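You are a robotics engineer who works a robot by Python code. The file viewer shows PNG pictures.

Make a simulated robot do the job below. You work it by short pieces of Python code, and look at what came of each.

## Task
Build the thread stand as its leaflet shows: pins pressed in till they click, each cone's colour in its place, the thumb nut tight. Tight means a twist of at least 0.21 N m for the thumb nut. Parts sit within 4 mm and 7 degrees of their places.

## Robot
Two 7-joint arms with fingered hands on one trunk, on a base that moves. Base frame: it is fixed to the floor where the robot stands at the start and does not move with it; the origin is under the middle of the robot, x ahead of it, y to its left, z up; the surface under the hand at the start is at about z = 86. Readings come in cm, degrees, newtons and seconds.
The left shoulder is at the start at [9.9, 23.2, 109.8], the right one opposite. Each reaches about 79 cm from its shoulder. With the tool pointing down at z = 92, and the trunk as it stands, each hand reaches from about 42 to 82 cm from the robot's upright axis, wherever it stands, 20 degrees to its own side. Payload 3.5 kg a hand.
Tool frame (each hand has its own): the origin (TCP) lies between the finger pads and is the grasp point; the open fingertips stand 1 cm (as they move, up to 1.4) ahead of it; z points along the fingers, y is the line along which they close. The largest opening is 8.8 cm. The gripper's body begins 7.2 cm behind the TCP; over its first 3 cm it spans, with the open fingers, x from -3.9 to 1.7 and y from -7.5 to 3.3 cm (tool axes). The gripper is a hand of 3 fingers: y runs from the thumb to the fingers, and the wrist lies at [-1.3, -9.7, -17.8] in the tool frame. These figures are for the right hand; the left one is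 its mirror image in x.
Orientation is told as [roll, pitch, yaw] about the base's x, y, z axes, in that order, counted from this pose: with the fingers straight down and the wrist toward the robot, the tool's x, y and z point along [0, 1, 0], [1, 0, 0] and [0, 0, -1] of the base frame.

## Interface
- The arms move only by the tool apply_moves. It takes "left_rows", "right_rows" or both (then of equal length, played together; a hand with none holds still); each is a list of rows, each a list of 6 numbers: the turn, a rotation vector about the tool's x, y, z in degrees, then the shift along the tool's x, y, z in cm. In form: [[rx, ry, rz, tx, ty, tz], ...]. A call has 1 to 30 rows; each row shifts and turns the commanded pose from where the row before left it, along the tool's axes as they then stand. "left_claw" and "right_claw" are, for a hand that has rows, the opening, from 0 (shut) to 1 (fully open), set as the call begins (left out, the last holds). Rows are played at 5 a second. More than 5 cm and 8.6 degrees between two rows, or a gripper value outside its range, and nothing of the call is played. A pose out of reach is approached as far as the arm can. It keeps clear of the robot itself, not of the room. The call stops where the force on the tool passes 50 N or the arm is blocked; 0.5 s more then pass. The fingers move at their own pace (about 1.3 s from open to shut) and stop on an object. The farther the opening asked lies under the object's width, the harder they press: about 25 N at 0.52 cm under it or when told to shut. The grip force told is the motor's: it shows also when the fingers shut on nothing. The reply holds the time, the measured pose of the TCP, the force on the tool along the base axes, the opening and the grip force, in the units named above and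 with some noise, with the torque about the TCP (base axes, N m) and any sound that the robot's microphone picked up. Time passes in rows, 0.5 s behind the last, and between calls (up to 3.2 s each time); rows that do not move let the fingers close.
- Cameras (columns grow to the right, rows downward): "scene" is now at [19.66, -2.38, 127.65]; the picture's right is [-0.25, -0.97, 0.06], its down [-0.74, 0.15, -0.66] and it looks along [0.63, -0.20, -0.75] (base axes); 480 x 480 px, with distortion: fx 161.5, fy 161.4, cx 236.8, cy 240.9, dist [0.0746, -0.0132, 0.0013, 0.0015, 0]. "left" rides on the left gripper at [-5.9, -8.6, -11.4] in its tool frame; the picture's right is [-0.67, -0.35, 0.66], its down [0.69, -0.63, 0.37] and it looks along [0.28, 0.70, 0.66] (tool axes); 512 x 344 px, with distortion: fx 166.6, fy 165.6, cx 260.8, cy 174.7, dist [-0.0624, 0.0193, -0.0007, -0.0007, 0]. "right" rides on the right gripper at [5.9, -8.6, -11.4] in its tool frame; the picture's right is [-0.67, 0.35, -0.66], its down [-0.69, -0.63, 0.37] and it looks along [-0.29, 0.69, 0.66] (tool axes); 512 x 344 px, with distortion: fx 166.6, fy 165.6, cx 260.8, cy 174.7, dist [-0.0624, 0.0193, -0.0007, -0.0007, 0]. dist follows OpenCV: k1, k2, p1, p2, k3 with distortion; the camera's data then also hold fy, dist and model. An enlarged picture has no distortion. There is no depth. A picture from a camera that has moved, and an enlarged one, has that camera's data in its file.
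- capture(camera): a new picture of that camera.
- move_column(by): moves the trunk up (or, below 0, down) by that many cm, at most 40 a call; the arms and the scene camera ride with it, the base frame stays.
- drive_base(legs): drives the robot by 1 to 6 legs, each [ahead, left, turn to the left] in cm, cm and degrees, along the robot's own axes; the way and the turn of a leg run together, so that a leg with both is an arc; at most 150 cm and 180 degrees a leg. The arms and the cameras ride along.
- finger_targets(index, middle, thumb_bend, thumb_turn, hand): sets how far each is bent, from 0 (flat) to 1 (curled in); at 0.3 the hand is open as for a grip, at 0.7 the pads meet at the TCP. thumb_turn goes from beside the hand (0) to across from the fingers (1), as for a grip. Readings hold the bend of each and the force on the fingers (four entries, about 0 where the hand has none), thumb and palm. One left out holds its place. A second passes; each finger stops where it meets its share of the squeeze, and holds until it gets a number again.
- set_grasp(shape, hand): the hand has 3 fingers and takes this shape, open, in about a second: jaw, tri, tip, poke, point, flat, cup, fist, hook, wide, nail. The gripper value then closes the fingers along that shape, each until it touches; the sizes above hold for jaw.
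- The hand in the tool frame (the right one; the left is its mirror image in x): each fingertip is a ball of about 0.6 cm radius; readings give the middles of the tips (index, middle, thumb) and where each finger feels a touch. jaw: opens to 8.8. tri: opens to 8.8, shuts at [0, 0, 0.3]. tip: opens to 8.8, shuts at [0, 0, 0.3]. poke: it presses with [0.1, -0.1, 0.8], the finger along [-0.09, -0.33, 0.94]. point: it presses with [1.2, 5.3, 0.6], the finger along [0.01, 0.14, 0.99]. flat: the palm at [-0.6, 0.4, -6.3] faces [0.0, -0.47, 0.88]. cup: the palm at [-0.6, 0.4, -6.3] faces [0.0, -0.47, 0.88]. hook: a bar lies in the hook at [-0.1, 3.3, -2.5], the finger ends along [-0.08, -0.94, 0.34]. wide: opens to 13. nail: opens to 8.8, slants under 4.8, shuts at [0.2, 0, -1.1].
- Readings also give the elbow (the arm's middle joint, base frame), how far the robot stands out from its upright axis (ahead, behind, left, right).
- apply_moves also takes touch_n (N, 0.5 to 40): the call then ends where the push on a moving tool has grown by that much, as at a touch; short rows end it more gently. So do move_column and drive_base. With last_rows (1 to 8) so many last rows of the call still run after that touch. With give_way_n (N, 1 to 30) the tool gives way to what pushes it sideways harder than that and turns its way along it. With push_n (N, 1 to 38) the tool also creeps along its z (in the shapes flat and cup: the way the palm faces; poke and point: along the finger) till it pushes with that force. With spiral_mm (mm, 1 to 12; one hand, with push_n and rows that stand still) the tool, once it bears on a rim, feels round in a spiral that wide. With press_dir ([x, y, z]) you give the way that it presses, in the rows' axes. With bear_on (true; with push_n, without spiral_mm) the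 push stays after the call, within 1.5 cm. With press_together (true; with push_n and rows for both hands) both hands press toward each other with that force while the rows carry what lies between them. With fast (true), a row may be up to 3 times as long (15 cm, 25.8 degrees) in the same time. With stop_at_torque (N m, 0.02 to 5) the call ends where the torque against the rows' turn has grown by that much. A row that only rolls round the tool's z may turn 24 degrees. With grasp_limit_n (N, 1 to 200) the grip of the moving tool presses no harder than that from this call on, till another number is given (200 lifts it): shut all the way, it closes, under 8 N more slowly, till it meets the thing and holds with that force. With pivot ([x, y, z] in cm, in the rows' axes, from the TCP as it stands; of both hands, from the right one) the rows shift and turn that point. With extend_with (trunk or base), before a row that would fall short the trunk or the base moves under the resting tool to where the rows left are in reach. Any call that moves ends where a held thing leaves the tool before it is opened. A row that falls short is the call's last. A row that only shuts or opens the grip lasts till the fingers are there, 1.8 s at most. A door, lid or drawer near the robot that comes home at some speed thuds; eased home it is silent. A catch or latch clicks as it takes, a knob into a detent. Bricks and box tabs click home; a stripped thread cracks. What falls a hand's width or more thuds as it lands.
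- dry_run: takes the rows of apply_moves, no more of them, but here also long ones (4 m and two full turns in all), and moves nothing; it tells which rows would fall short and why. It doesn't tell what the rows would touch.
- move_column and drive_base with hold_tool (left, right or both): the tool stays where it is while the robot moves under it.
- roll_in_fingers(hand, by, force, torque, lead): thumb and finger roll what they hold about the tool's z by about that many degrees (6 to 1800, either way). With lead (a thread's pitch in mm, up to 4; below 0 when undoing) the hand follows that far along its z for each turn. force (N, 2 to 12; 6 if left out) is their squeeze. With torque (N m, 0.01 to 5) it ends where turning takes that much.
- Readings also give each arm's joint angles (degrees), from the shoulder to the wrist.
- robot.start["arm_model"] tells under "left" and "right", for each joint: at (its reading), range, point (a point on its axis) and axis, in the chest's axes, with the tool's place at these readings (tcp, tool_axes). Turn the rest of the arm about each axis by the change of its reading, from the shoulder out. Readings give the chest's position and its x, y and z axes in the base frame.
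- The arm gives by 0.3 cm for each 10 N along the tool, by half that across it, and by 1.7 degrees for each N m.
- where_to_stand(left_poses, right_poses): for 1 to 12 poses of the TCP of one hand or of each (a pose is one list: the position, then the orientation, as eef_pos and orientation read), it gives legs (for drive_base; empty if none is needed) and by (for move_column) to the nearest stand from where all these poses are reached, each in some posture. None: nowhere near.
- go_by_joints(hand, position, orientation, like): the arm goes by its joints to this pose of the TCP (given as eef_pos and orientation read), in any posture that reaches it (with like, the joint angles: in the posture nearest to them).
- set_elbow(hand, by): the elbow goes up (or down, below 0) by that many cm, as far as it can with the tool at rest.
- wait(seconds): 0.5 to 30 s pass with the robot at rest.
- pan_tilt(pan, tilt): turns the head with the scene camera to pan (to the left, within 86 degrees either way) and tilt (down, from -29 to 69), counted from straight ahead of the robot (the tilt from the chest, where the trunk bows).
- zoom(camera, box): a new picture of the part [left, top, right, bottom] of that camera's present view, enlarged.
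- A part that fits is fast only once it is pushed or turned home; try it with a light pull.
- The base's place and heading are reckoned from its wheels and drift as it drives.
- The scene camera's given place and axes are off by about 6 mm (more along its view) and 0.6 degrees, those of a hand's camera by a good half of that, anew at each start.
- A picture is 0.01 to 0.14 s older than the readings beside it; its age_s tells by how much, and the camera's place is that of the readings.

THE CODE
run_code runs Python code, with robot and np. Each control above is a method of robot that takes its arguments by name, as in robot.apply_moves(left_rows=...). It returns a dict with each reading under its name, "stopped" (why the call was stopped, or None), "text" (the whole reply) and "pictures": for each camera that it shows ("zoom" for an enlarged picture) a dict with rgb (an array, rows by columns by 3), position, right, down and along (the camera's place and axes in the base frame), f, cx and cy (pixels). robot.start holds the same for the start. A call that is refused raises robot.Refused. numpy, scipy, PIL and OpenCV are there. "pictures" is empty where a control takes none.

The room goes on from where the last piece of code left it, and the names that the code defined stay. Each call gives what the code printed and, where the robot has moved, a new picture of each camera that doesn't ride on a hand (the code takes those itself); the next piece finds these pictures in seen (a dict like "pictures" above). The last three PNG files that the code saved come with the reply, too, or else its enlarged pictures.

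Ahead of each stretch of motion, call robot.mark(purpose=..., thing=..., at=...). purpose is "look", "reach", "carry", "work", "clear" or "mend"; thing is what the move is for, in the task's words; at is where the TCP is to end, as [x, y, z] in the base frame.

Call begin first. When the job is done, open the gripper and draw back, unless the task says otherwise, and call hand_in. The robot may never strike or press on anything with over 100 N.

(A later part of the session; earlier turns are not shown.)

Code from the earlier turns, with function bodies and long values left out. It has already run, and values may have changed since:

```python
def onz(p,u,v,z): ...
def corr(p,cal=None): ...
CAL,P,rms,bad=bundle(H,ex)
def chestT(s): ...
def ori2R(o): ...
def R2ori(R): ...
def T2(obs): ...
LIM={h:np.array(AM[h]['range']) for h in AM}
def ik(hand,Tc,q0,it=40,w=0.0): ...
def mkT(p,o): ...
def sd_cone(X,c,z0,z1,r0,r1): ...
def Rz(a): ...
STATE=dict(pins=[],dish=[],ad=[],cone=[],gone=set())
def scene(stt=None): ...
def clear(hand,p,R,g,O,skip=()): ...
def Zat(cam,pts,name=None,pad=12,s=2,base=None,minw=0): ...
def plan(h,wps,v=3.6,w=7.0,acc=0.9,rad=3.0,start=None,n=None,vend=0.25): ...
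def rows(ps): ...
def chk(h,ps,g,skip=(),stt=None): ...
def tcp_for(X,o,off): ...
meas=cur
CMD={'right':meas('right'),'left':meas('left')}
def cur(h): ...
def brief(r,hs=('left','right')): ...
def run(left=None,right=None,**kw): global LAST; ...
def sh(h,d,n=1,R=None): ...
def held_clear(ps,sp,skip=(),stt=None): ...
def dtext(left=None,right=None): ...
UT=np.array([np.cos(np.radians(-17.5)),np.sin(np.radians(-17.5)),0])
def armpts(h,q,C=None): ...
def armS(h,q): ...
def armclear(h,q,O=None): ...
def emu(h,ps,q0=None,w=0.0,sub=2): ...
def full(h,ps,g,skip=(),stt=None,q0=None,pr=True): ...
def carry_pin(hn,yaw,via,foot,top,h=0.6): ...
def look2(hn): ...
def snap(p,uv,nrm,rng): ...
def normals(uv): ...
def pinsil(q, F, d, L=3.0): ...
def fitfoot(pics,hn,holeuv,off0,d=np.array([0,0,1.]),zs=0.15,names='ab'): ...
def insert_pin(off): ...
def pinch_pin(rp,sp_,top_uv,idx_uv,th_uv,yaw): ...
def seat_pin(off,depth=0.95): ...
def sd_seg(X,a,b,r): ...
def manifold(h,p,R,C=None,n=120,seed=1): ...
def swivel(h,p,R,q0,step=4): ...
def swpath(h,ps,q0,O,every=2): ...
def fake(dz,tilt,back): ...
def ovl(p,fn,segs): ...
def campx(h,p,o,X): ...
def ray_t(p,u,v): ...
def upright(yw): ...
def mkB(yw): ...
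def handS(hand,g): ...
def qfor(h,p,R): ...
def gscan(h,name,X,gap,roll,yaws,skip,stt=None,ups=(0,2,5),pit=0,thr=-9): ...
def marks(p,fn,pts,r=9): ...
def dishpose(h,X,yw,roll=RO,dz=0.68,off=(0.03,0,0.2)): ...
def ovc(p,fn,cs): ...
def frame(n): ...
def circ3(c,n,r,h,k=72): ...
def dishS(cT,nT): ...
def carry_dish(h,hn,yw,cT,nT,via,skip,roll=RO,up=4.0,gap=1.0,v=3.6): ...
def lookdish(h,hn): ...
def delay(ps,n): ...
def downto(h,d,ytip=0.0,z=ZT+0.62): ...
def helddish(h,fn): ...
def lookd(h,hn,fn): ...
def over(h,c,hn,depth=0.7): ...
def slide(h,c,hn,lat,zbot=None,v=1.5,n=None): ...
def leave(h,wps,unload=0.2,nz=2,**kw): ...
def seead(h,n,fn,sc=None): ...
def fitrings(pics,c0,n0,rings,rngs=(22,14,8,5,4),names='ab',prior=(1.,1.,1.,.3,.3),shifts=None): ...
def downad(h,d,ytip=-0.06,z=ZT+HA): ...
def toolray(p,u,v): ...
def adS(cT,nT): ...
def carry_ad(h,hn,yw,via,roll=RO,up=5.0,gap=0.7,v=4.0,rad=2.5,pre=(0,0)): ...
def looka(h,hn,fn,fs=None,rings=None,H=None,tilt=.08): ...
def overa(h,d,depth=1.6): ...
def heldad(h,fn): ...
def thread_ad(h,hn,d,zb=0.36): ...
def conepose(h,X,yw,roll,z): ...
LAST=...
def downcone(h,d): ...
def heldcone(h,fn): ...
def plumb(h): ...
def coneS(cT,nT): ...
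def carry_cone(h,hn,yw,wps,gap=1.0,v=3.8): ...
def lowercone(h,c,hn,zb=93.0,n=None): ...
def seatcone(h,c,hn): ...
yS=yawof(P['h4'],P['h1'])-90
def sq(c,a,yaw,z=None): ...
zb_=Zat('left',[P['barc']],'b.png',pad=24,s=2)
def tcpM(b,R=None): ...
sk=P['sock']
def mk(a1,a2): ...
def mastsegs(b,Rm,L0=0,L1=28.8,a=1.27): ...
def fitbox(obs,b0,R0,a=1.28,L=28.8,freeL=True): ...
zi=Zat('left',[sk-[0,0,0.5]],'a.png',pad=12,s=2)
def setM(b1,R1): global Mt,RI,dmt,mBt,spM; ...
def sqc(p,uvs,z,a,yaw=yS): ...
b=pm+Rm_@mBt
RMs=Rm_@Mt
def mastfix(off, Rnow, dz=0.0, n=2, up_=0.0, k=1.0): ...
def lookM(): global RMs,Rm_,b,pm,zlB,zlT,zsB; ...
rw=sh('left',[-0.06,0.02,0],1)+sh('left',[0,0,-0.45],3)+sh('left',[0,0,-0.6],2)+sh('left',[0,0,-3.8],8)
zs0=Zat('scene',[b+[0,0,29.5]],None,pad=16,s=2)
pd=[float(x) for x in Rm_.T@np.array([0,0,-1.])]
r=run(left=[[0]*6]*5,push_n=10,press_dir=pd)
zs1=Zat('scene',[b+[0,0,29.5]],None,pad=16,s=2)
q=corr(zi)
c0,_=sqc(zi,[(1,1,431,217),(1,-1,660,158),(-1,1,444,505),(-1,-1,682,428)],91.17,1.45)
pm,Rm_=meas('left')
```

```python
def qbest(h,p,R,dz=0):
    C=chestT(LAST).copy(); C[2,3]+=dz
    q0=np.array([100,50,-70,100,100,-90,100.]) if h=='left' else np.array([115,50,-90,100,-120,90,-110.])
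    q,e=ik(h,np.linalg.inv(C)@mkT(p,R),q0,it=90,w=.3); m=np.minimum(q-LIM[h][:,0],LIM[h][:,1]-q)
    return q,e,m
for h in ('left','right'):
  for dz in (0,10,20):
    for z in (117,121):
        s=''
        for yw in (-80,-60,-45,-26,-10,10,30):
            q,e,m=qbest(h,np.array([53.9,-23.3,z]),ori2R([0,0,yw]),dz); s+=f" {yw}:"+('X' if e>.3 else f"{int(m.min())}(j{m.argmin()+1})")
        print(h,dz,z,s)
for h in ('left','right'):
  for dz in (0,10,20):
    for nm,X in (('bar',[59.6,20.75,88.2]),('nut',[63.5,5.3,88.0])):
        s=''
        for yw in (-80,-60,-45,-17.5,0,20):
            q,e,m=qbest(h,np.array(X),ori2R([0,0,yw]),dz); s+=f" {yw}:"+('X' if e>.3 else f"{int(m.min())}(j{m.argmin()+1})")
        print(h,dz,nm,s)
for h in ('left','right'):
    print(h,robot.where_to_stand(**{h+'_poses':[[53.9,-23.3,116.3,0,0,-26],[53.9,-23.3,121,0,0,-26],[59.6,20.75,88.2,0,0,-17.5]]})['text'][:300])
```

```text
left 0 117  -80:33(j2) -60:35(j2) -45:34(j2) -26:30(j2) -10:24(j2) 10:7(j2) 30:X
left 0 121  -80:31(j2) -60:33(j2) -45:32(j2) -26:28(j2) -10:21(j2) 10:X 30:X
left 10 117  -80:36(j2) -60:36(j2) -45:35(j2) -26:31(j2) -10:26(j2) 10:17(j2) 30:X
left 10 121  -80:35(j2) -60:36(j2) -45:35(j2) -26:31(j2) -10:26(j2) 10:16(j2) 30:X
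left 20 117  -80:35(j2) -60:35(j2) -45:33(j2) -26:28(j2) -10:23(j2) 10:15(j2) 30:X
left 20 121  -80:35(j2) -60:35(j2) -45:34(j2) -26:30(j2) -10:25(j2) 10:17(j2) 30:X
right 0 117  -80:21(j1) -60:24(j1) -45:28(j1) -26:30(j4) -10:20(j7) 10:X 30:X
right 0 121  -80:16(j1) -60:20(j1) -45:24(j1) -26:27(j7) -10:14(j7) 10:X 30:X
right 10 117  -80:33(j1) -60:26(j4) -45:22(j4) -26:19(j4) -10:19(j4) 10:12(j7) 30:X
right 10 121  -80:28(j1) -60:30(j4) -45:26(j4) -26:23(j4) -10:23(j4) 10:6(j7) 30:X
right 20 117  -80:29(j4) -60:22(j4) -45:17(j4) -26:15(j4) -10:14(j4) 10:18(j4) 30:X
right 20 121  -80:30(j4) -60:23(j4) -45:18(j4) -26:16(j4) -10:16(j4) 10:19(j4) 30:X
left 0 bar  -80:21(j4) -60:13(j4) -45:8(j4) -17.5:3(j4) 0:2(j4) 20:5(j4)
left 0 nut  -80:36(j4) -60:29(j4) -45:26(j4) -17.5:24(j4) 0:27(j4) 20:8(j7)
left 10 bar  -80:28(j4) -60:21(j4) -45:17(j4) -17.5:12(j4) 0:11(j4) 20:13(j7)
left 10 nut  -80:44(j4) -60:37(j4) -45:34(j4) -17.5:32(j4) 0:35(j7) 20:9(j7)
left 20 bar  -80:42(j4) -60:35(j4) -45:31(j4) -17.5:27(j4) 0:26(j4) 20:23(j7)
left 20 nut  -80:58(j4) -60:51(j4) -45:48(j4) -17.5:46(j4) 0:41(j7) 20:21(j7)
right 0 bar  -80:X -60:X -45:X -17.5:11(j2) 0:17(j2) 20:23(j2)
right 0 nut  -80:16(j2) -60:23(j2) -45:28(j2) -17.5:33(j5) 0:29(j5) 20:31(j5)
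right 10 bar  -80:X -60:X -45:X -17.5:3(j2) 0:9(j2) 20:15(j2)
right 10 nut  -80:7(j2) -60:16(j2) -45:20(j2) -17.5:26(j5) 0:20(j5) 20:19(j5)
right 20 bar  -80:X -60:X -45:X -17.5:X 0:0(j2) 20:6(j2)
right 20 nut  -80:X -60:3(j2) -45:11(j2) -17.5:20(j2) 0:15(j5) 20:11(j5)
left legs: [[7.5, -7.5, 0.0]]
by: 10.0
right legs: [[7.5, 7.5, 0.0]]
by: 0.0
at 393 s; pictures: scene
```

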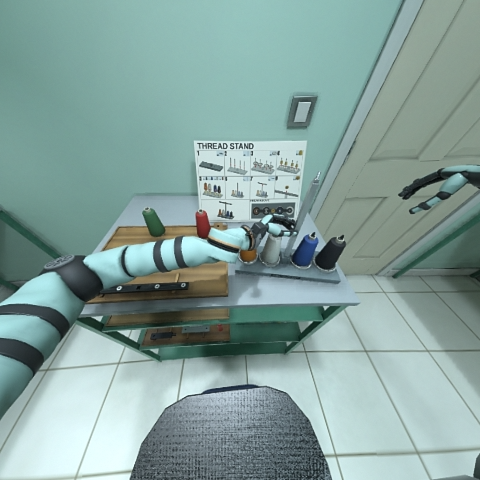

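```python
STATE['extra']=STATE.get('extra',{})
STATE['extra']['mast@']=lambda X:sd_cone(X,np.r_[sk[:2],0],88,117.8,0.95,0.95)
for rl in (0,6,10,14):
    o=[rl,0,-17.6]; q,e,m=qbest('left',tcp_for([59.56,20.77,87.95],o,[0.1,0,0.3]),ori2R(o)); o2=[rl,0,-26]
    q2,e2,m2=qbest('left',tcp_for([53.9,-23.3,116],o2,[0.1,0,0.3]),ori2R(o2)); q3,e3,m3=qbest('left',tcp_for([53.9,-23.3,121],o2,[0.1,0,0.3]),ori2R(o2))
    print(rl,round(e,2),m.min().round(),q.round(),'|',round(e2,2),m2.min().round(),q2.round(),'|',round(e3,2),m3.min().round())
oB=[8,0,-17.6]; RB=ori2R(oB)
pB=tcp_for([59.56,20.77,87.92],oB,[0.1,0,0.3]); print(pB)
p,R=cur('left')
hov=pB-RB[:,2]*4
wps=[(p-R[:,2]*3.5+[0,0,1.8],R,2.5,2.0),(np.array([57.5,-10,109.]),[-55,0,-27],6),(np.array([61,9,105.]),[-14,0,-26],8),(pB-RB[:,2]*9.5,oB,4),(hov,oB)]
ps=leave('left',wps,unload=0,nz=2)
full('left',ps,4.2,skip=('mast@',)); print(dtext(left=ps))
O=scene()
for i,(a,b_) in enumerate(ps): print(i,a.round(1),R2ori(b_).round(),clear('left',a,b_,4.2,O),clear('left',a,b_,4.2,O,skip=('mast@',)))
swpath('left',ps,LAST['left_joint angles'],O,3)
print(dtext(left=[ps[0],(pB,RB)]))
```

```text
0 0.0 3.0 [ 69.  87. -73. 141.  64. -78. 105.] | 0.0 31.0 [ 131.    8.  -67.   56.  112. -108.  101.] | 0.0 28.0
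6 0.0 3.0 [ 74.  83. -77. 141.  66. -88. 109.] | 0.0 27.0 [ 133.    4.  -69.   50.  114. -112.   98.] | 0.0 23.0
10 0.0 3.0 [ 77.  80. -80. 141.  68. -94. 112.] | 0.0 24.0 [ 135.    1.  -69.   45.  114. -115.   96.] | 0.0 18.0
14 0.0 3.0 [  80.   77.  -83.  141.   70. -100.  115.] | 0.0 20.0 [ 136.   -3.  -70.   39.  115. -117.   93.] | 0.14 9.0
[59.52 20.64 88.2 ]
left rows 26 hand ((0.6, 'pin@h1', 54), 3) arm ((3.3, 'pin@h1'), 0) joint margin (0, 4, 24) ikerr 0.0 end q [ 116   81 -115  144   69  -79  117]
every row is in reach
0 [ 54.2 -22.7 101.8] [-75.  -2. -25.] (1.1, 'mast@', 24) (1.1, 'pin@h1', 54)
1 [ 54.2 -22.7 101.8] [-75.  -2. -25.] (1.1, 'mast@', 24) (1.1, 'pin@h1', 54)
2 [ 54.2 -22.7 101.8] [-75.  -2. -25.] (1.1, 'mast@', 24) (1.1, 'pin@h1', 54)
3 [ 54.5 -22.  102.4] [-75.  -2. -25.] (0.6, 'pin@h1', 54) (0.6, 'pin@h1', 54)
4 [ 55.  -20.8 103.4] [-74.  -2. -25.] (0.7, 'pin@h1', 53) (0.7, 'pin@h1', 53)
5 [ 55.5 -19.4 104.5] [-73.  -2. -25.] (1.8, 'pin@h1', 53) (1.8, 'pin@h1', 53)
6 [ 55.9 -17.7 105.4] [-71.  -2. -25.] (2.6, 'pin@h2', 12) (2.6, 'pin@h2', 12)
7 [ 56.4 -15.6 106.4] [-66.  -1. -26.] (4.0, 'pin@h2', 12) (4.0, 'pin@h2', 12)
8 [ 56.8 -13.4 107.4] [-62.  -1. -26.] (4.2, 'pin@h1', 12) (4.2, 'pin@h1', 12)
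9 [ 57.3 -11.1 108. ] [-57.  -0. -27.] (4.5, 'pin@h1', 12) (4.5, 'pin@h1', 12)
10 [ 57.7  -8.8 108.3] [-52.  -0. -27.] (5.2, 'pin@h1', 12) (5.2, 'pin@h1', 12)
11 [ 58.1  -6.5 108.2] [-47.   0. -27.] (6.5, 'pin@h1', 12) (6.5, 'pin@h1', 12)
12 [ 58.6  -4.2 107.8] [-42.   0. -27.] (8.0, 'pin@h1', 0) (8.0, 'pin@h1', 0)
13 [ 59.   -1.9 107.3] [-38.   0. -27.] (9.5, 'pin@h1', 0) (9.5, 'pin@h1', 0)
14 [ 59.4   0.3 106.8] [-33.   0. -26.] (11.2, 'pin@h1', 0) (11.2, 'pin@h1', 0)
15 [ 59.8   2.6 106.3] [-28.   0. -26.] (13.2, 'cone@h1', 0) (13.2, 'cone@h1', 0)
16 [ 60.2   4.9 105.8] [-23.   0. -26.] (13.9, 'red', 14) (13.9, 'red', 14)
17 [ 60.4   7.1 105.1] [-18.   0. -26.] (14.3, 'red', 14) (14.3, 'red', 14)
18 [ 60.5   9.4 104.1] [-13.   0. -25.] (14.7, 'bar', 24) (14.7, 'bar', 24)
19 [ 60.4  11.5 103. ] [ -9.   0. -24.] (13.6, 'bar', 24) (13.6, 'bar', 24)
20 [ 60.2  13.6 101.7] [ -4.   0. -22.] (12.3, 'bar', 24) (12.3, 'bar', 24)
21 [ 59.8  15.6 100.3] [  0.   0. -21.] (10.9, 'bar', 24) (10.9, 'bar', 24)
22 [59.5 17.6 98.6] [  4.   0. -19.] (9.2, 'bar', 24) (9.2, 'bar', 24)
23 [59.3 19.1 96.4] [  7.   0. -18.] (7.1, 'bar', 24) (7.1, 'bar', 24)
24 [59.3 19.8 94.3] [  8.   0. -18.] (5.0, 'bar', 0) (5.0, 'bar', 0)
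25 [59.3 20.  92.8] [  8.   0. -18.] (3.6, 'bar', 0) (3.6, 'bar', 0)
26 [59.3 20.1 92.2] [  8.   0. -18.] (3.0, 'bar', 0) (3.0, 'bar', 0)
0 [ 54.2 -22.7 101.8] [-75.  -2. -25.] q1 range 41 89 min clear (2.3, 'table') at 57 q [ 79  28 -67 101  24 -34 147]
3 [ 54.5 -22.  102.4] [-75.  -2. -25.] q1 range 42 88 min clear (2.3, 'table') at 56 q [ 80  30 -67 102  25 -34 148]
6 [ 55.9 -17.7 105.4] [-71.  -2. -25.] q1 range 46 99 min clear (2.3, 'table') at 55 q [ 88  41 -71 109  34 -33 148]
9 [ 57.3 -11.1 108. ] [-57.  -0. -27.] q1 range 56 126 min clear (2.4, 'table') at 57 q [112  57 -90 116  55 -25 137]
12 [ 58.6  -4.2 107.8] [-42.   0. -27.] q1 range 60 149 min clear (2.8, 'table') at 60 q [ 135   64 -115  120   78  -19  114]
15 [ 59.8   2.6 106.3] [-28.   0. -26.] q1 range 60 158 min clear (3.6, 'table') at 60 q [ 136   72 -114  124   94  -35   95]
18 [ 60.5   9.4 104.1] [-13.   0. -25.] q1 range 58 158 min clear (6.0, 'table') at 58 q [ 143   76 -123  129   93  -45   93]
21 [ 59.8  15.6 100.3] [  0.   0. -21.] q1 range 53 158 min clear (9.2, 'table') at 53 q [ 146   78 -132  137   83  -58  103]
24 [59.3 19.8 94.3] [  8.   0. -18.] q1 range 39 145 min clear (9.7, 'table') at 39 q [ 133   79 -131  143   70  -70  116]
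26 [59.3 20.1 92.2] [  8.   0. -18.] q1 range 33 139 min clear (9.9, 'table') at 33 q [ 127   78 -129  142   65  -71  119]
every row is in reach
at 393 s; pictures: scene
```

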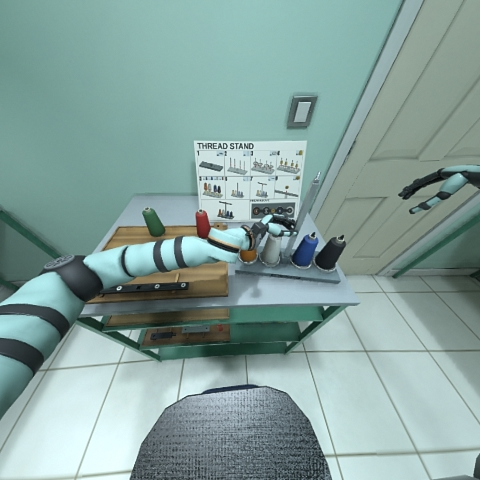

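```python
oB=[0,5,-17.6]; RB=ori2R(oB)
pB=tcp_for([59.56,20.77,87.92],oB,[0.1,0,0.3]); print(pB,qbest('left',pB,RB)[2].round(),qbest('left',pB+[0,0,5],RB)[2].round())
print([qbest('left',tcp_for([53.9,-23.3,z],[0,5,-26],[0.1,0,0.3]),ori2R([0,5,-26]))[2].round() for z in (116,121)])
hov=pB+[0,0,4]
wps=[(p-R[:,2]*1.2+[0,0,2.6],R,2.0,2.0),(p-R[:,2]*5+[0,0,4.0],R,3),(np.array([58,-9,109.]),[-55,0,-27],6),(np.array([62.5,9,104.5]),[-18,3,-25],8),(pB+[0.8,0,9],oB,4),(hov,oB)]
ps=leave('left',wps,unload=0,nz=2)
full('left',ps,4.4,skip=('mast@',)); print(dtext(left=ps))
for i,(a,b_) in enumerate(ps[:12]): print(i,a.round(1),R2ori(b_).round(),clear('left',a,b_,4.4,O),clear('left',a,b_,4.4,O,skip=('mast@',)))
print(campx('left',hov,oB,P['barh']))
```

```text
[59.55 20.67 88.22] [98. 61. 74.  6. 92. 86. 71.] [91. 58. 77.  5. 80. 83. 74.]
[array([39., 28., 81., 46., 48., 53., 75.]), array([32., 23., 86., 31., 46., 49., 82.])]
left rows 25 hand ((1.0, 'pin@h1', 54), 3) arm ((3.3, 'pin@h1'), 0) joint margin (4, 4, 24) ikerr 0.0 end q [ 115   88 -114  140   74  -66  104]
every row is in reach
0 [ 54.2 -22.7 101.8] [-75.  -2. -25.] (1.1, 'pin@h1', 54) (1.1, 'pin@h1', 54)
1 [ 54.2 -22.7 101.8] [-75.  -2. -25.] (1.1, 'pin@h1', 54) (1.1, 'pin@h1', 54)
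2 [ 54.2 -22.7 101.8] [-75.  -2. -25.] (1.1, 'pin@h1', 54) (1.1, 'pin@h1', 54)
3 [ 54.3 -22.3 102.7] [-75.  -2. -25.] (1.0, 'pin@h1', 54) (1.0, 'pin@h1', 54)
4 [ 54.7 -21.6 104.3] [-75.  -2. -25.] (1.6, 'mast@', 0) (1.7, 'pin@h1', 54)
5 [ 55.3 -20.1 105.8] [-75.  -2. -25.] (2.6, 'mast@', 0) (2.9, 'pin@h1', 53)
6 [ 56.2 -17.8 107.1] [-73.  -2. -25.] (4.2, 'pin@h2', 12) (4.2, 'pin@h2', 12)
7 [ 56.7 -15.4 107.7] [-68.  -2. -25.] (5.4, 'pin@h2', 12) (5.4, 'pin@h2', 12)
8 [ 57.2 -13.  108.2] [-63.  -1. -26.] (4.9, 'pin@h1', 12) (4.9, 'pin@h1', 12)
9 [ 57.7 -10.6 108.5] [-59.  -0. -26.] (5.0, 'pin@h1', 12) (5.0, 'pin@h1', 12)
10 [ 58.2  -8.3 108.5] [-54.   0. -27.] (5.7, 'pin@h1', 12) (5.7, 'pin@h1', 12)
11 [ 58.8  -5.9 108.2] [-49.   1. -27.] (7.0, 'pin@h1', 12) (7.0, 'pin@h1', 12)
(array([287., 214.]), array([ 50.6,  17.3, 104.3]))
at 393 s; pictures: scene
```

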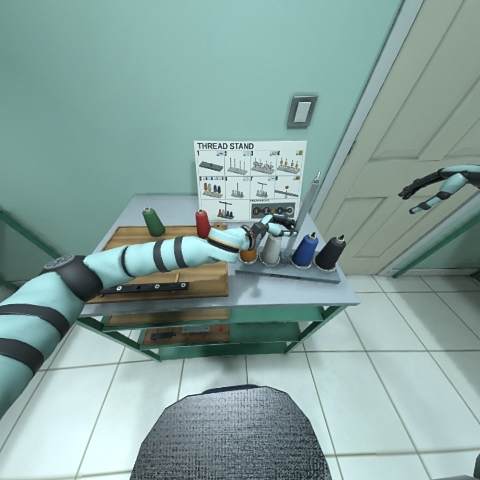

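```python
wps[0]=(p-R[:,2]*0.7+[0,0,2.8],R,2.0,2.0)
ps=leave('left',wps,unload=0,nz=3)
print(len(ps),chk('left',ps,4.4))
robot.mark(purpose='reach',thing='bar',at=[float(x) for x in pB])
r=run(left=ps,left_claw=0.5)
def barsegs(c,Rb,hole=0.97,W=2.16,Lb=27.2,T=0.8):
    # c: top centre; Rb: x across, y along, z up
    S=[]
    for a_,b_,z in ((hole,hole,0),(W,Lb,0),(W,Lb,-T),(W,hole,0)):
        pts=[c+Rb@[sx*a_/2,sy*b_/2,z] for sx,sy in ((1,1),(1,-1),(-1,-1),(-1,1))]; S+=[(pts[i],pts[(i+1)%4]) for i in range(4)]
    return S
zl=Zat('left',[P['barh']],None,pad=36,s=2); ovl(zl,'a.png',barsegs(P['barh'],Rz(-17.56)))
zs=Zat('scene',[sk,sk+[0,0,27],P['t1'],P['t4']],None,pad=10,s=2); ovl(zs,'b.png',mastsegs(np.r_[sk[:2],86.7],Rz(yS),L1=28.95,a=1.32))
zlw=Zat('left',[P['e1'],P['e4']],None,pad=30,s=2); ovl(zlw,'c.png',barsegs(P['barh'],Rz(-17.56)))
```

```text
27 ((1.1, 'pin@h1', 54), 0)
L [59.53 20.6  92.23] [ -0.3   4.8 -17.7] F [-0.4, -0.8, 0.2] M [-0.02, -0.02, -0.01] gap 4.37 gf 0.0 ff [0.1, 0.0, 0.0, 0.0] q [ 112   89 -110  140   75  -67  102]
   tips [[-0.5, 2.73, 0.34], [1.07, 2.8, 0.27], [0.09, -2.92, 0.29]] touch None
   t 399.9 chest z 111.47 stopped: None ['stops so far: 1']
   cam pose [59.64 20.6  92.11] [ -0.29   4.91 -17.65] minus cmd [ 0.09 -0.07 -0.11] [-0.3   0.   -0.02]
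at 400 s; pictures: scene, a.png, b.png, c.png
```

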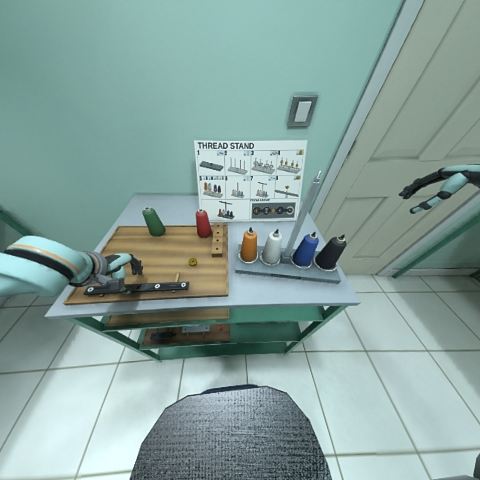

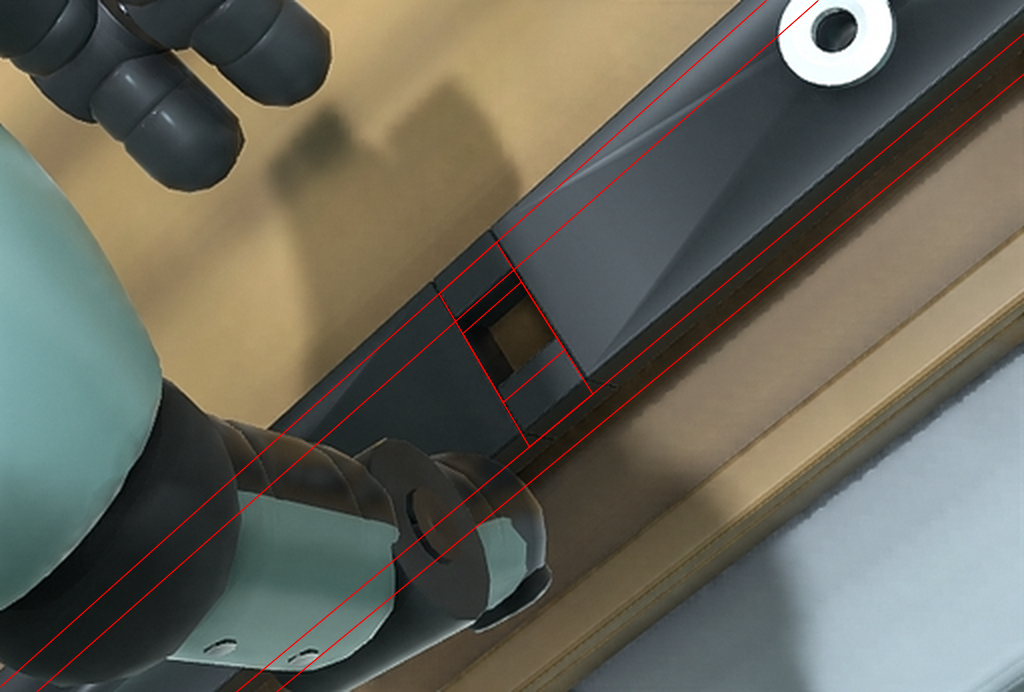

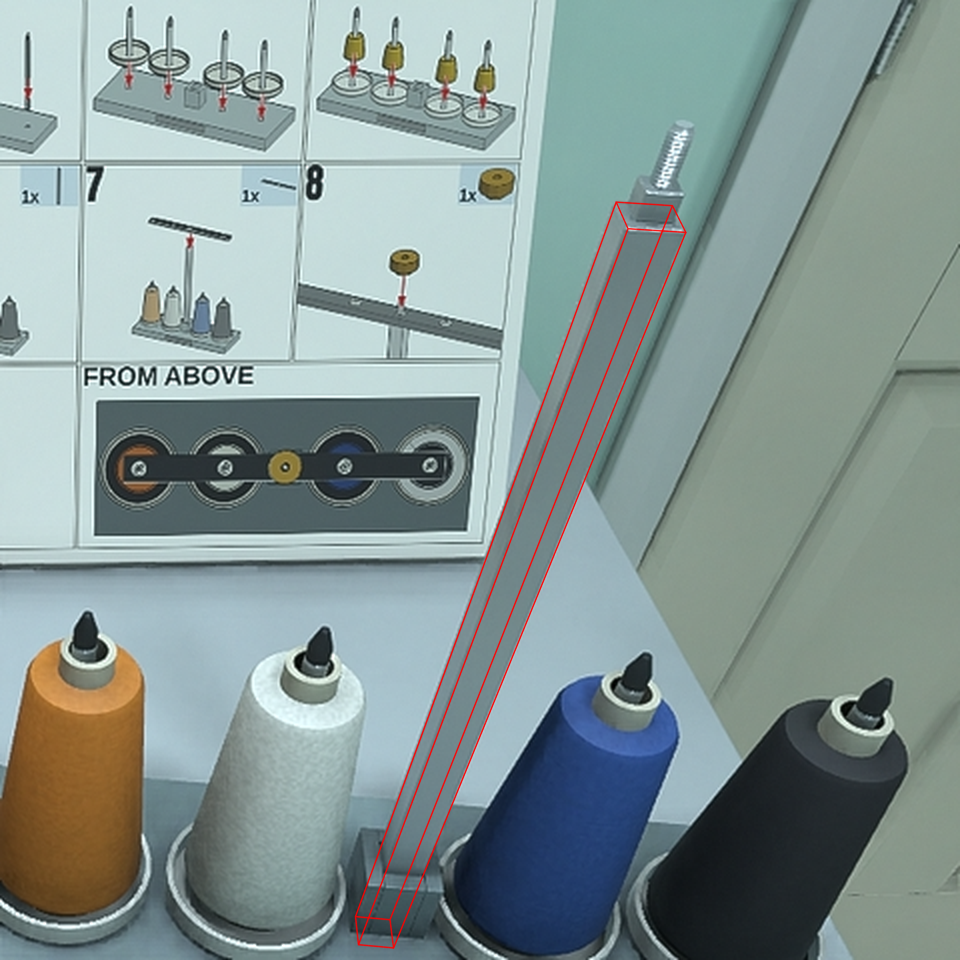

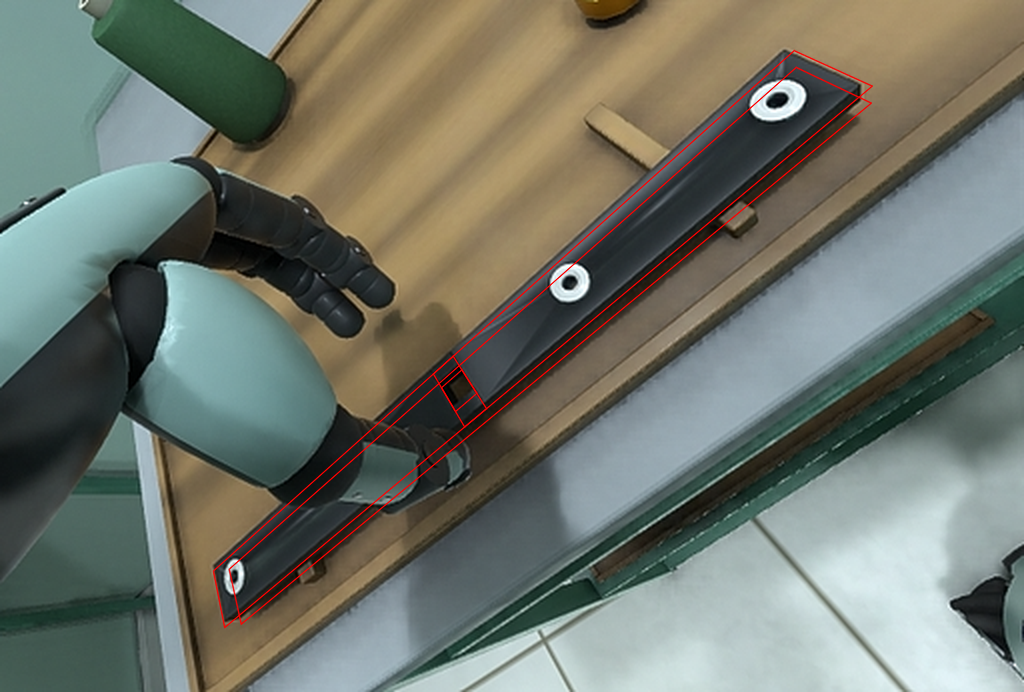

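```python
cs=[T2([(zb_,*a),(zl,*b_)]) for a,b_ in [((357,215),(433,283)),((444,139),(491,231)),((670,517),(586,381)),((565,590),(524,433))]]
print(cs)
q=corr(zl)
cs=[onz(q,u,v,88.34) for u,v in [(433,283),(491,231),(586,381),(524,433)]]; print(np.array(cs),np.mean(cs,0))
for z in (87.4,87.55,87.7): print(z,onz(q,616,385,z),onz(q,553,438,z))
print('rim',onz(q,760,490,87.3),(onz(q,760,490,87.3)-P['barh'])@UT)
```

```text
[(array([60.69, 20.79, 88.54]), [0.05, 0.05]), (array([60.38, 19.86, 88.57]), [0.04, 0.04]), (array([58.35, 20.5 , 88.6 ]), [0.04, 0.04]), (array([58.62, 21.38, 88.62]), [0.04, 0.04])]
[[60.88 20.86 88.34]
 [60.58 19.91 88.34]
 [58.53 20.57 88.34]
 [58.82 21.48 88.34]] [59.7  20.71 88.34]
87.4 [58.67 20.59 87.4 ] [58.97 21.55 87.4 ]
87.55 [58.59 20.56 87.55] [58.89 21.51 87.55]
87.7 [58.52 20.52 87.7 ] [58.82 21.47 87.7 ]
rim [56.71 20.49 87.3 ] -2.638436672026572
at 400 s; pictures: none, as the robot has not moved
```

```python
pB=tcp_for([59.62,20.70,87.97],oB,[0.1,0,0.3])
ps=plan('left',[(pB,oB)],v=1.2,vend=0.3)
r=run(left=ps,left_claw=0.42,touch_n=3)
zl=Zat('left',[P['barh']],'a.png',pad=40,s=2)
zs=Zat('scene',[P['barh']],'b.png',pad=16,s=2)
```

```text
L [59.59 20.42 88.16] [ -0.3   4.8 -17.7] F [-0.2, 1.1, 0.3] M [0.01, 0.02, -0.01] gap 3.62 gf 0.0 ff [0.0, 0.1, 0.0, 0.0] q [ 106   85 -113  138   64  -64  108]
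   tips [[-0.54, 2.39, 0.28], [0.94, 2.5, 0.28], [0.0, -2.52, 0.34]] touch None
   t 401.9 chest z 111.72 stopped: None ['stops so far: 1']
   cam pose [59.67 20.57 88.28] [ -0.33   4.86 -17.73] minus cmd [ 0.05 -0.02  0.01] [-0.35 -0.03 -0.11]
at 402 s; pictures: scene, a.png, b.png
```

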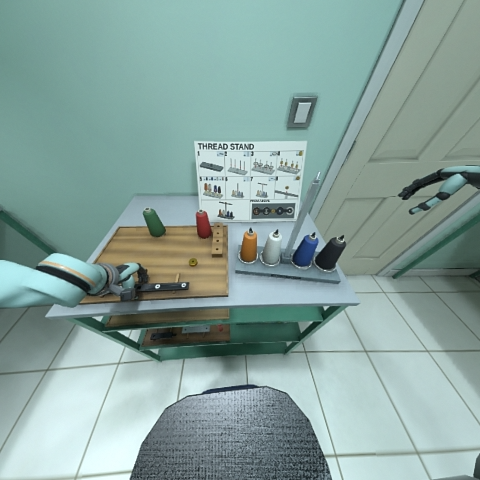

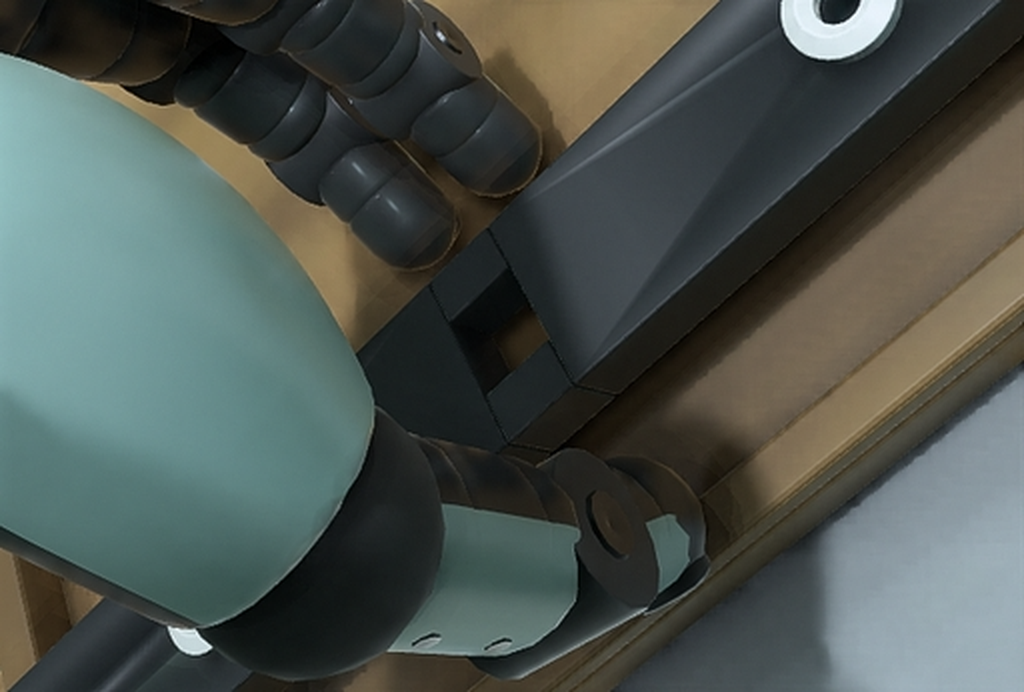

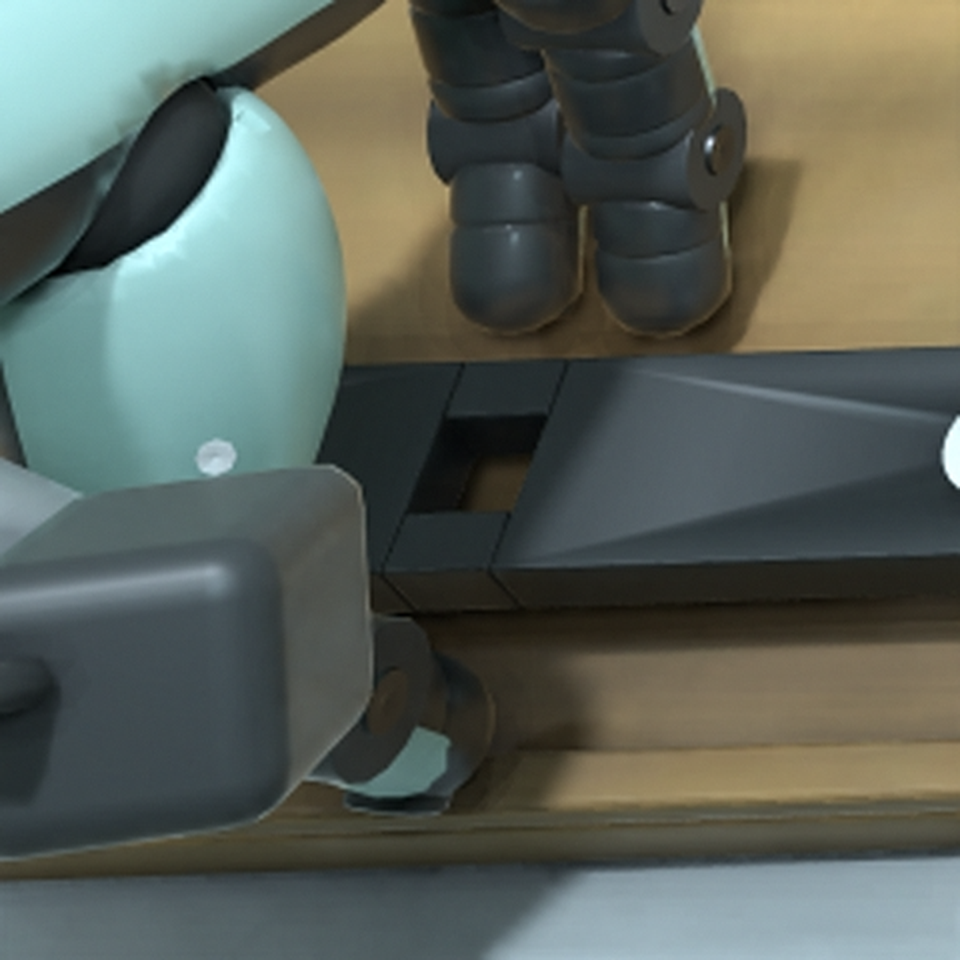

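```python
cs=[T2([(zl,*a),(zs,*b_)]) for a,b_ in [((430,288),(463,364)),((489,229),(567,361)),((576,386),(491,568)),((508,444),(384,572)),((617,394),(521,607))]]
print(cs)
pm,Rm_=meas('left'); print([ (pm+Rm_@np.array(t)).round(2) for t in LAST['left_fingertips']])
print(T2([(zl,405,222),(zs,515,272)]),T2([(zl,490,148),(zs,662,276)]))
```

```text
[(array([60.59, 20.84, 88.63]), [0.05, 0.05]), (array([60.3 , 19.91, 88.63]), [0.05, 0.05]), (array([58.74, 20.77, 87.92]), [0.04, 0.04]), (array([58.91, 21.65, 88.14]), [0.06, 0.06]), (array([58.58, 20.69, 87.41]), [0.05, 0.05])]
[array([61.75, 19.34, 87.8 ]), array([62.3 , 20.72, 87.78]), array([57.25, 21.35, 88.15])]
(array([61.76, 20.57, 88.27]), [0.07, 0.07]) (array([61.42, 19.29, 88.03]), [0.06, 0.06])
at 402 s; pictures: none, as the robot has not moved
```

```python
r=run(left=sh('left',[0,0,-0.06],1)+[[0]*6]*3,left_claw=0.0,grasp_limit_n=16)
zl=Zat('left',[P['barh']],None,pad=40,s=2); ovl(zl,'a.png',barsegs(np.array([59.62,20.70,88.34]),Rz(-17.56)))
zlw=Zat('left',[P['e1'],P['e4']],None,pad=30,s=2); ovl(zlw,'b.png',barsegs(np.array([59.62,20.70,88.34]),Rz(-17.56)))
pGrab,RGrab=meas('left')
STATE['gone'].add('bar')
bCt=RGrab.T@(np.array([59.62,20.70,88.34])-pGrab); Bt=RGrab.T@Rz(-17.56); print(bCt)
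RIb=Rz(yS)@Bt.T; print(R2ori(RIb))
def tcpB(c,R=None):
    R=RIb if R is None else R
    return np.array(c)-R@bCt
spB=np.array([np.r_[bCt+Bt@[0,s,-0.4],1.15] for s in np.linspace(-13.2,13.2,21)])
mt=np.array([sk[0],sk[1],86.7+28.95])   # mast's shoulder
pA=tcpB(mt+[0,0,2.1+0.8+1.0])
p,R=cur('left')
for a1,a2 in [((np.array([61,15,108.]),[0,5,-20],10),(np.array([56.5,-8,122.3]),[0,5,-24],8)),
              ((np.array([61.5,14,110.]),[0,5,-20],12),(np.array([56.5,-6,122.0]),[0,5,-24],8))]:
    ps=plan('left',[(p+[0.2,0,4],R,3,2.2),a1,a2,(pA+[0,0,1.8],RIb,2),(pA,RIb)])
    full('left',ps,2.2); hc=held_clear(ps,spB,skip=('tray',)); print(min(hc[4:]),[h[0] for h in hc]); print(dtext(left=ps) if len(ps)<=31 else len(ps))
```

```text
L [59.61 20.47 88.12] [ -0.3   4.8 -17.7] F [0.07, 0.14, -0.07] M [0.0, -0.02, -0.01] gap 1.69 gf 15.4 ff [9.8, 4.5, 14.3, 0.0] q [ 106   85 -113  138   64  -64  108]
   tips [[-0.5, 1.36, 0.24], [1.05, 1.56, 0.32], [-0.04, -1.56, 0.26]] touch [[-0.51, 1.15, 0.34], [0.95, 1.09, 0.28], [-0.01, -1.14, 0.18]]
   t 403.5 chest z 111.72 stopped: None ['stops so far: 1']
   cam pose [59.76 20.66 88.15] [ -0.34   4.86 -17.73] minus cmd [ 0.14  0.07 -0.06] [-0.36 -0.03 -0.1 ]
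[-0.01 -0.16 -0.18]
[ -0.34   4.86 -26.03]
left rows 22 hand ((0.8, 'mast@', 0), 22) arm ((11.5, 'tray'), 0) joint margin (5, 4, 1) ikerr 0.0 end q [146   6 -93  42 141 -96  85]
(0.2, 'mast@', 22) [5.9, 5.9, 6.1, 7.0, 8.6, 11.1, 13.9, 13.7, 13.1, 12.4, 12.2, 12.8, 10.4, 7.5, 5.0, 3.3, 3.1, 2.8, 2.4, 2.2, 1.9, 0.9, 0.2]
left hand would fall short: row 20, 21 (row 20: the arm would meet the robot's body; short by 1.7 cm and 0.0 degrees; the last pose is in reach with the trunk moved by 10.0 cm; with extend_with the robot looks for a place from which the rows are in reach)
left rows 22 hand ((0.8, 'mast@', 0), 22) arm ((11.5, 'tray'), 0) joint margin (5, 4, 1) ikerr 0.0 end q [146   6 -93  42 142 -95  85]
(0.2, 'mast@', 22) [5.9, 5.9, 6.1, 6.9, 8.6, 11.0, 13.9, 13.7, 13.3, 12.9, 13.0, 13.6, 10.9, 8.0, 5.5, 3.7, 3.2, 2.7, 2.3, 2.1, 1.9, 0.9, 0.2]
left hand would fall short: row 20, 21 (row 20: the arm would meet the robot's body; short by 1.6 cm and 0.0 degrees; the last pose is in reach with the trunk moved by 10.0 cm; with extend_with the robot looks for a place from which the rows are in reach)
at 404 s; pictures: scene, a.png, b.png
```

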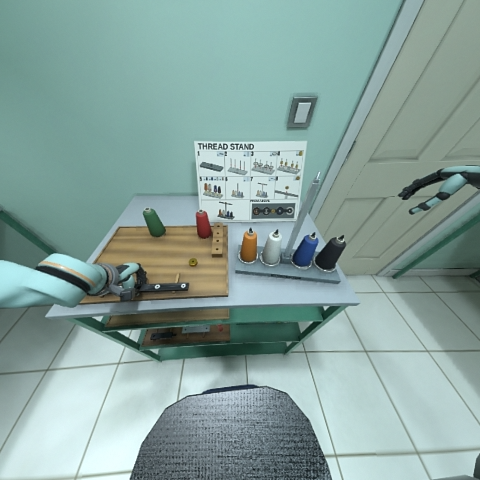

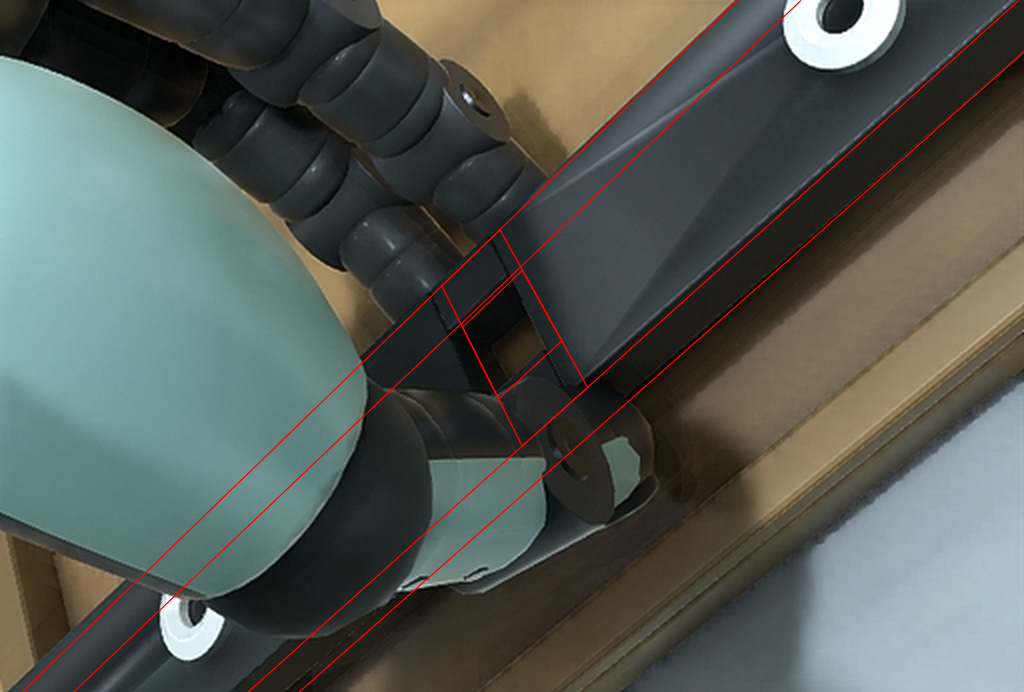

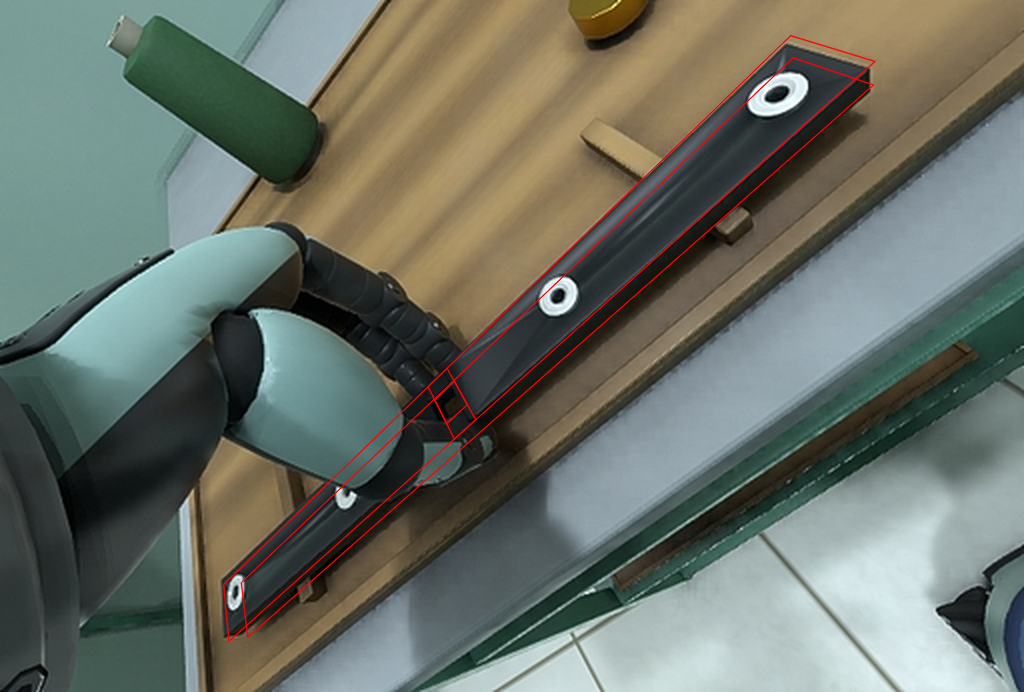

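```python
def wts(h,ps_): 
    t=robot.where_to_stand(**{h+'_poses':ps_})['text']; return t.replace('\n',' ')[:200]
for z in (116,119.5,122):
    print(z,wts('left',[[53.95,-23.35,z,0,5,-26]]))
print('nut L',wts('left',[[53.85,-23.3,z,0,0,yw] for z in (117.3,120.5) for yw in (-20,-45,-70)]))
print('nut L+pick',wts('left',[[53.85,-23.3,z,0,0,yw] for z in (117.3,120.5) for yw in (-30,-70)]+[[63.5,5.3,88,0,0,-30]]))
print('nut R',wts('right',[[53.85,-23.3,z,0,0,yw] for z in (117.3,120.5) for yw in (-20,-45,-70)]+[[63.5,5.3,88,0,0,-20]]))
print(LAST['chest position'],LAST['chest axes'])
print([ (k,v) for k,v in robot.start.items() if 'chest' in k or 'trunk' in k])
```

```text
116 legs: [[7.5, -7.5, 0.0]] by: 0.0
119.5 legs: [[7.5, -7.5, 0.0]] by: 10.0
122 legs: [[7.5, -7.5, 0.0]] by: 10.0
nut L legs: [[7.5, -7.5, 0.0]] by: 0.0
nut L+pick legs: [[7.5, -7.5, 0.0]] by: 0.0
nut R legs: [] by: 0.0
[14.95, 8.3, 111.72] [[0.9486, -0.2605, -0.1797], [0.2649, 0.9643, 0.0006], [0.1731, -0.0481, 0.9837]]
[('trunk travel left (down, up)', [-16.4, 29.0]), ('chest position', [3.99, 0.01, 108.36]), ('chest axes', [[0.9746, 0.0001, -0.2237], [0.0, 1.0, 0.0004], [0.2237, -0.0004, 0.9746]])]
at 404 s; pictures: scene
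```

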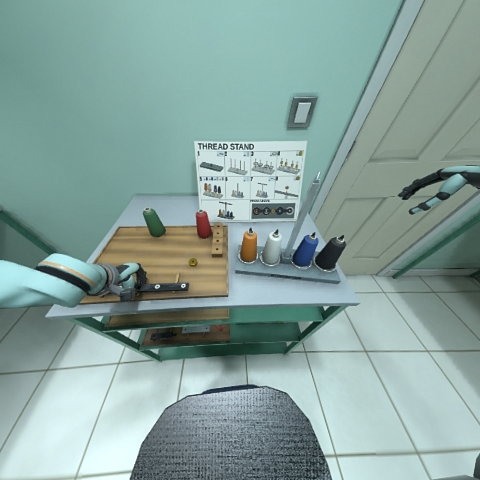

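```python
def dfull(**kw):
    a={k+'_rows':rows(v) for k,v in kw.items()}
    return robot.dry_run(**a)['text'].split('\n')[0][:420]
for zt_ in (121.3,120,119.2):
    pA2=np.r_[pA[:2],zt_]
    ps=[(p,R),(p+[0.2,0,4],R),(np.array([61,15,108.]),ori2R([0,5,-20])),(np.array([56.5,-8,zt_]),ori2R([0,5,-24])),(pA2,RIb)]
    print(zt_,dfull(left=ps))
    print('   seated',dfull(left=ps+[(np.r_[pA[:2],116.0],RIb)]))
print(pA)
```

```text
121.3 left hand would fall short: row 4 (row 4: the arm would meet the robot's body; short by 2.4 cm and 0.0 degrees; the last pose is in reach with the trunk moved by 10.0 cm; with extend_with the robot looks for a place from which the rows are in reach)
   seated left hand would fall short: row 4, 5 (row 4: the arm would meet the robot's body; short by 2.4 cm and 0.0 degrees; the last pose is in reach with the trunk moved by 10.0 cm; with extend_with the robot looks for a place from which the rows are in reach)
120 left hand would fall short: row 4 (row 4: the arm would meet the robot's body; short by 1.9 cm and 0.0 degrees; the last pose is in reach with the trunk moved by 10.0 cm; with extend_with the robot looks for a place from which the rows are in reach)
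   seated left hand would fall short: row 4, 5 (row 4: the arm would meet the robot's body; short by 1.9 cm and 0.0 degrees; the last pose is in reach with the trunk moved by 5.0 cm; with extend_with the robot looks for a place from which the rows are in reach)
119.2 left hand would fall short: row 4 (row 4: the arm would meet the robot's body; short by 1.9 cm and 0.0 degrees; the last pose is in reach with the trunk moved by 10.0 cm; with extend_with the robot looks for a place from which the rows are in reach)
   seated left hand would fall short: row 4, 5 (row 4: the arm would meet the robot's body; short by 1.9 cm and 0.0 degrees; the last pose is in reach with the trunk moved by 10.0 cm; with extend_with the robot looks for a place from which the rows are in reach)
[ 53.97 -23.34 119.36]
at 404 s; pictures: scene
```

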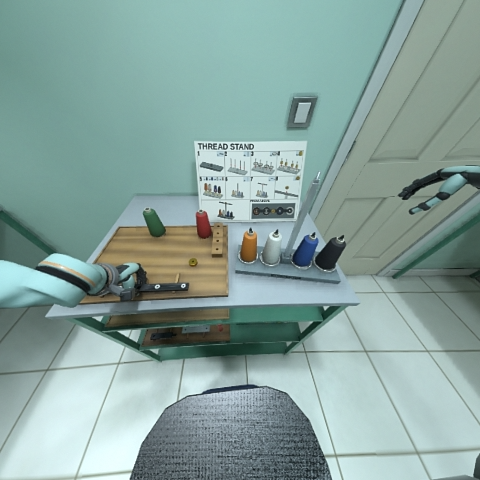

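```python
robot.mark(purpose='carry',thing='bar',at=[float(x) for x in tcpB(mt+[0,0,0.8])])
r=robot.move_column(by=12); LAST=r; brief(r)
for h in ('left','right'): CMD[h]=meas(h)
print(r['chest position'],r['chest axes'],r['head pan, tilt'])
pm,Rm_=meas('left'); bc=pm+Rm_@bCt; RBs=Rm_@Bt
zlw=Zat('left',[bc+RBs[:,1]*12,bc-RBs[:,1]*12],None,pad=30,s=2); ovl(zlw,'a.png',barsegs(bc,RBs))
zs=Zat('scene',[mt+[0,0,0.6]],None,pad=14,s=2); ovl(zs,'b.png',mastsegs(np.r_[sk[:2],86.7],Rz(yS),L1=28.95,a=1.32))
p,R=cur('left')
for zt_ in (121.3,):
  for dy in (0,-2,-4):
    pA2=np.r_[pA[:2],zt_]+[0,dy,0]
    ps=[(p,R),(np.array([61,15,110.]),ori2R([0,5,-20])),(np.array([56.5,-8,zt_]),ori2R([0,5,-24])),(pA2,RIb),(np.r_[pA2[:2],115.5],RIb)]
    print(zt_,dy,dfull(left=ps))
```

```text
L [ 59.74  20.43 100.11] [ -0.1   5.2 -17.8] F [0.4, 0.5, -0.7] M [-0.01, 0.0, 0.03] gap 1.69 gf 16.2 ff [9.6, 4.7, 14.4, 0.0] q [ 72  79 -80 129  72 -74  97]
   tips [[-0.5, 1.36, 0.24], [1.05, 1.56, 0.32], [-0.04, -1.56, 0.26]] touch [[-0.45, 1.08, 0.38], [1.06, 1.1, 0.28], [0.05, -1.12, 0.23]]
R [ 47.96 -48.1  120.73] [ 24.8   0.2 -39.7] F [0.5, -0.9, -0.9] M [-0.04, -0.03, 0.04] gap 5.54 gf 0.1 ff [0.1, 0.1, 0.0, 0.0] q [  57  105  -46   97  -96   61 -150]
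   tips [[0.53, 3.42, 0.33], [-0.89, 3.43, 0.3], [0.03, -3.52, 0.22]] touch None
   t 405.6 chest z 123.84 stopped: None ['stops so far: 1']
[11.25, 9.22, 123.84] [[0.9628, -0.2645, -0.056], [0.2649, 0.9643, 0.0005], [0.0539, -0.0153, 0.9984]] [-4.9, 36.0]
121.3 0 every row is in reach
121.3 -2 left hand would fall short: row 3, 4 (row 3: the arm would meet the robot's body; short by 1.8 cm and 0.0 degrees; another posture of the arm reaches the last pose; with extend_with the robot looks for a place from which the rows are in reach)
121.3 -4 left hand would fall short: row 3, 4 (row 3: the arm would meet the robot's body; short by 3.7 cm and 0.0 degrees; no clear posture reaches the last pose from here; it does with the base 10.0 cm ahead and 0.0 to the left; it does with the tool turned by [-7.0, -14.0, 0.0] degrees about the base axes; with extend_with the robot looks for a place from which the rows are in reach)
at 406 s; pictures: scene, a.png, b.png
```

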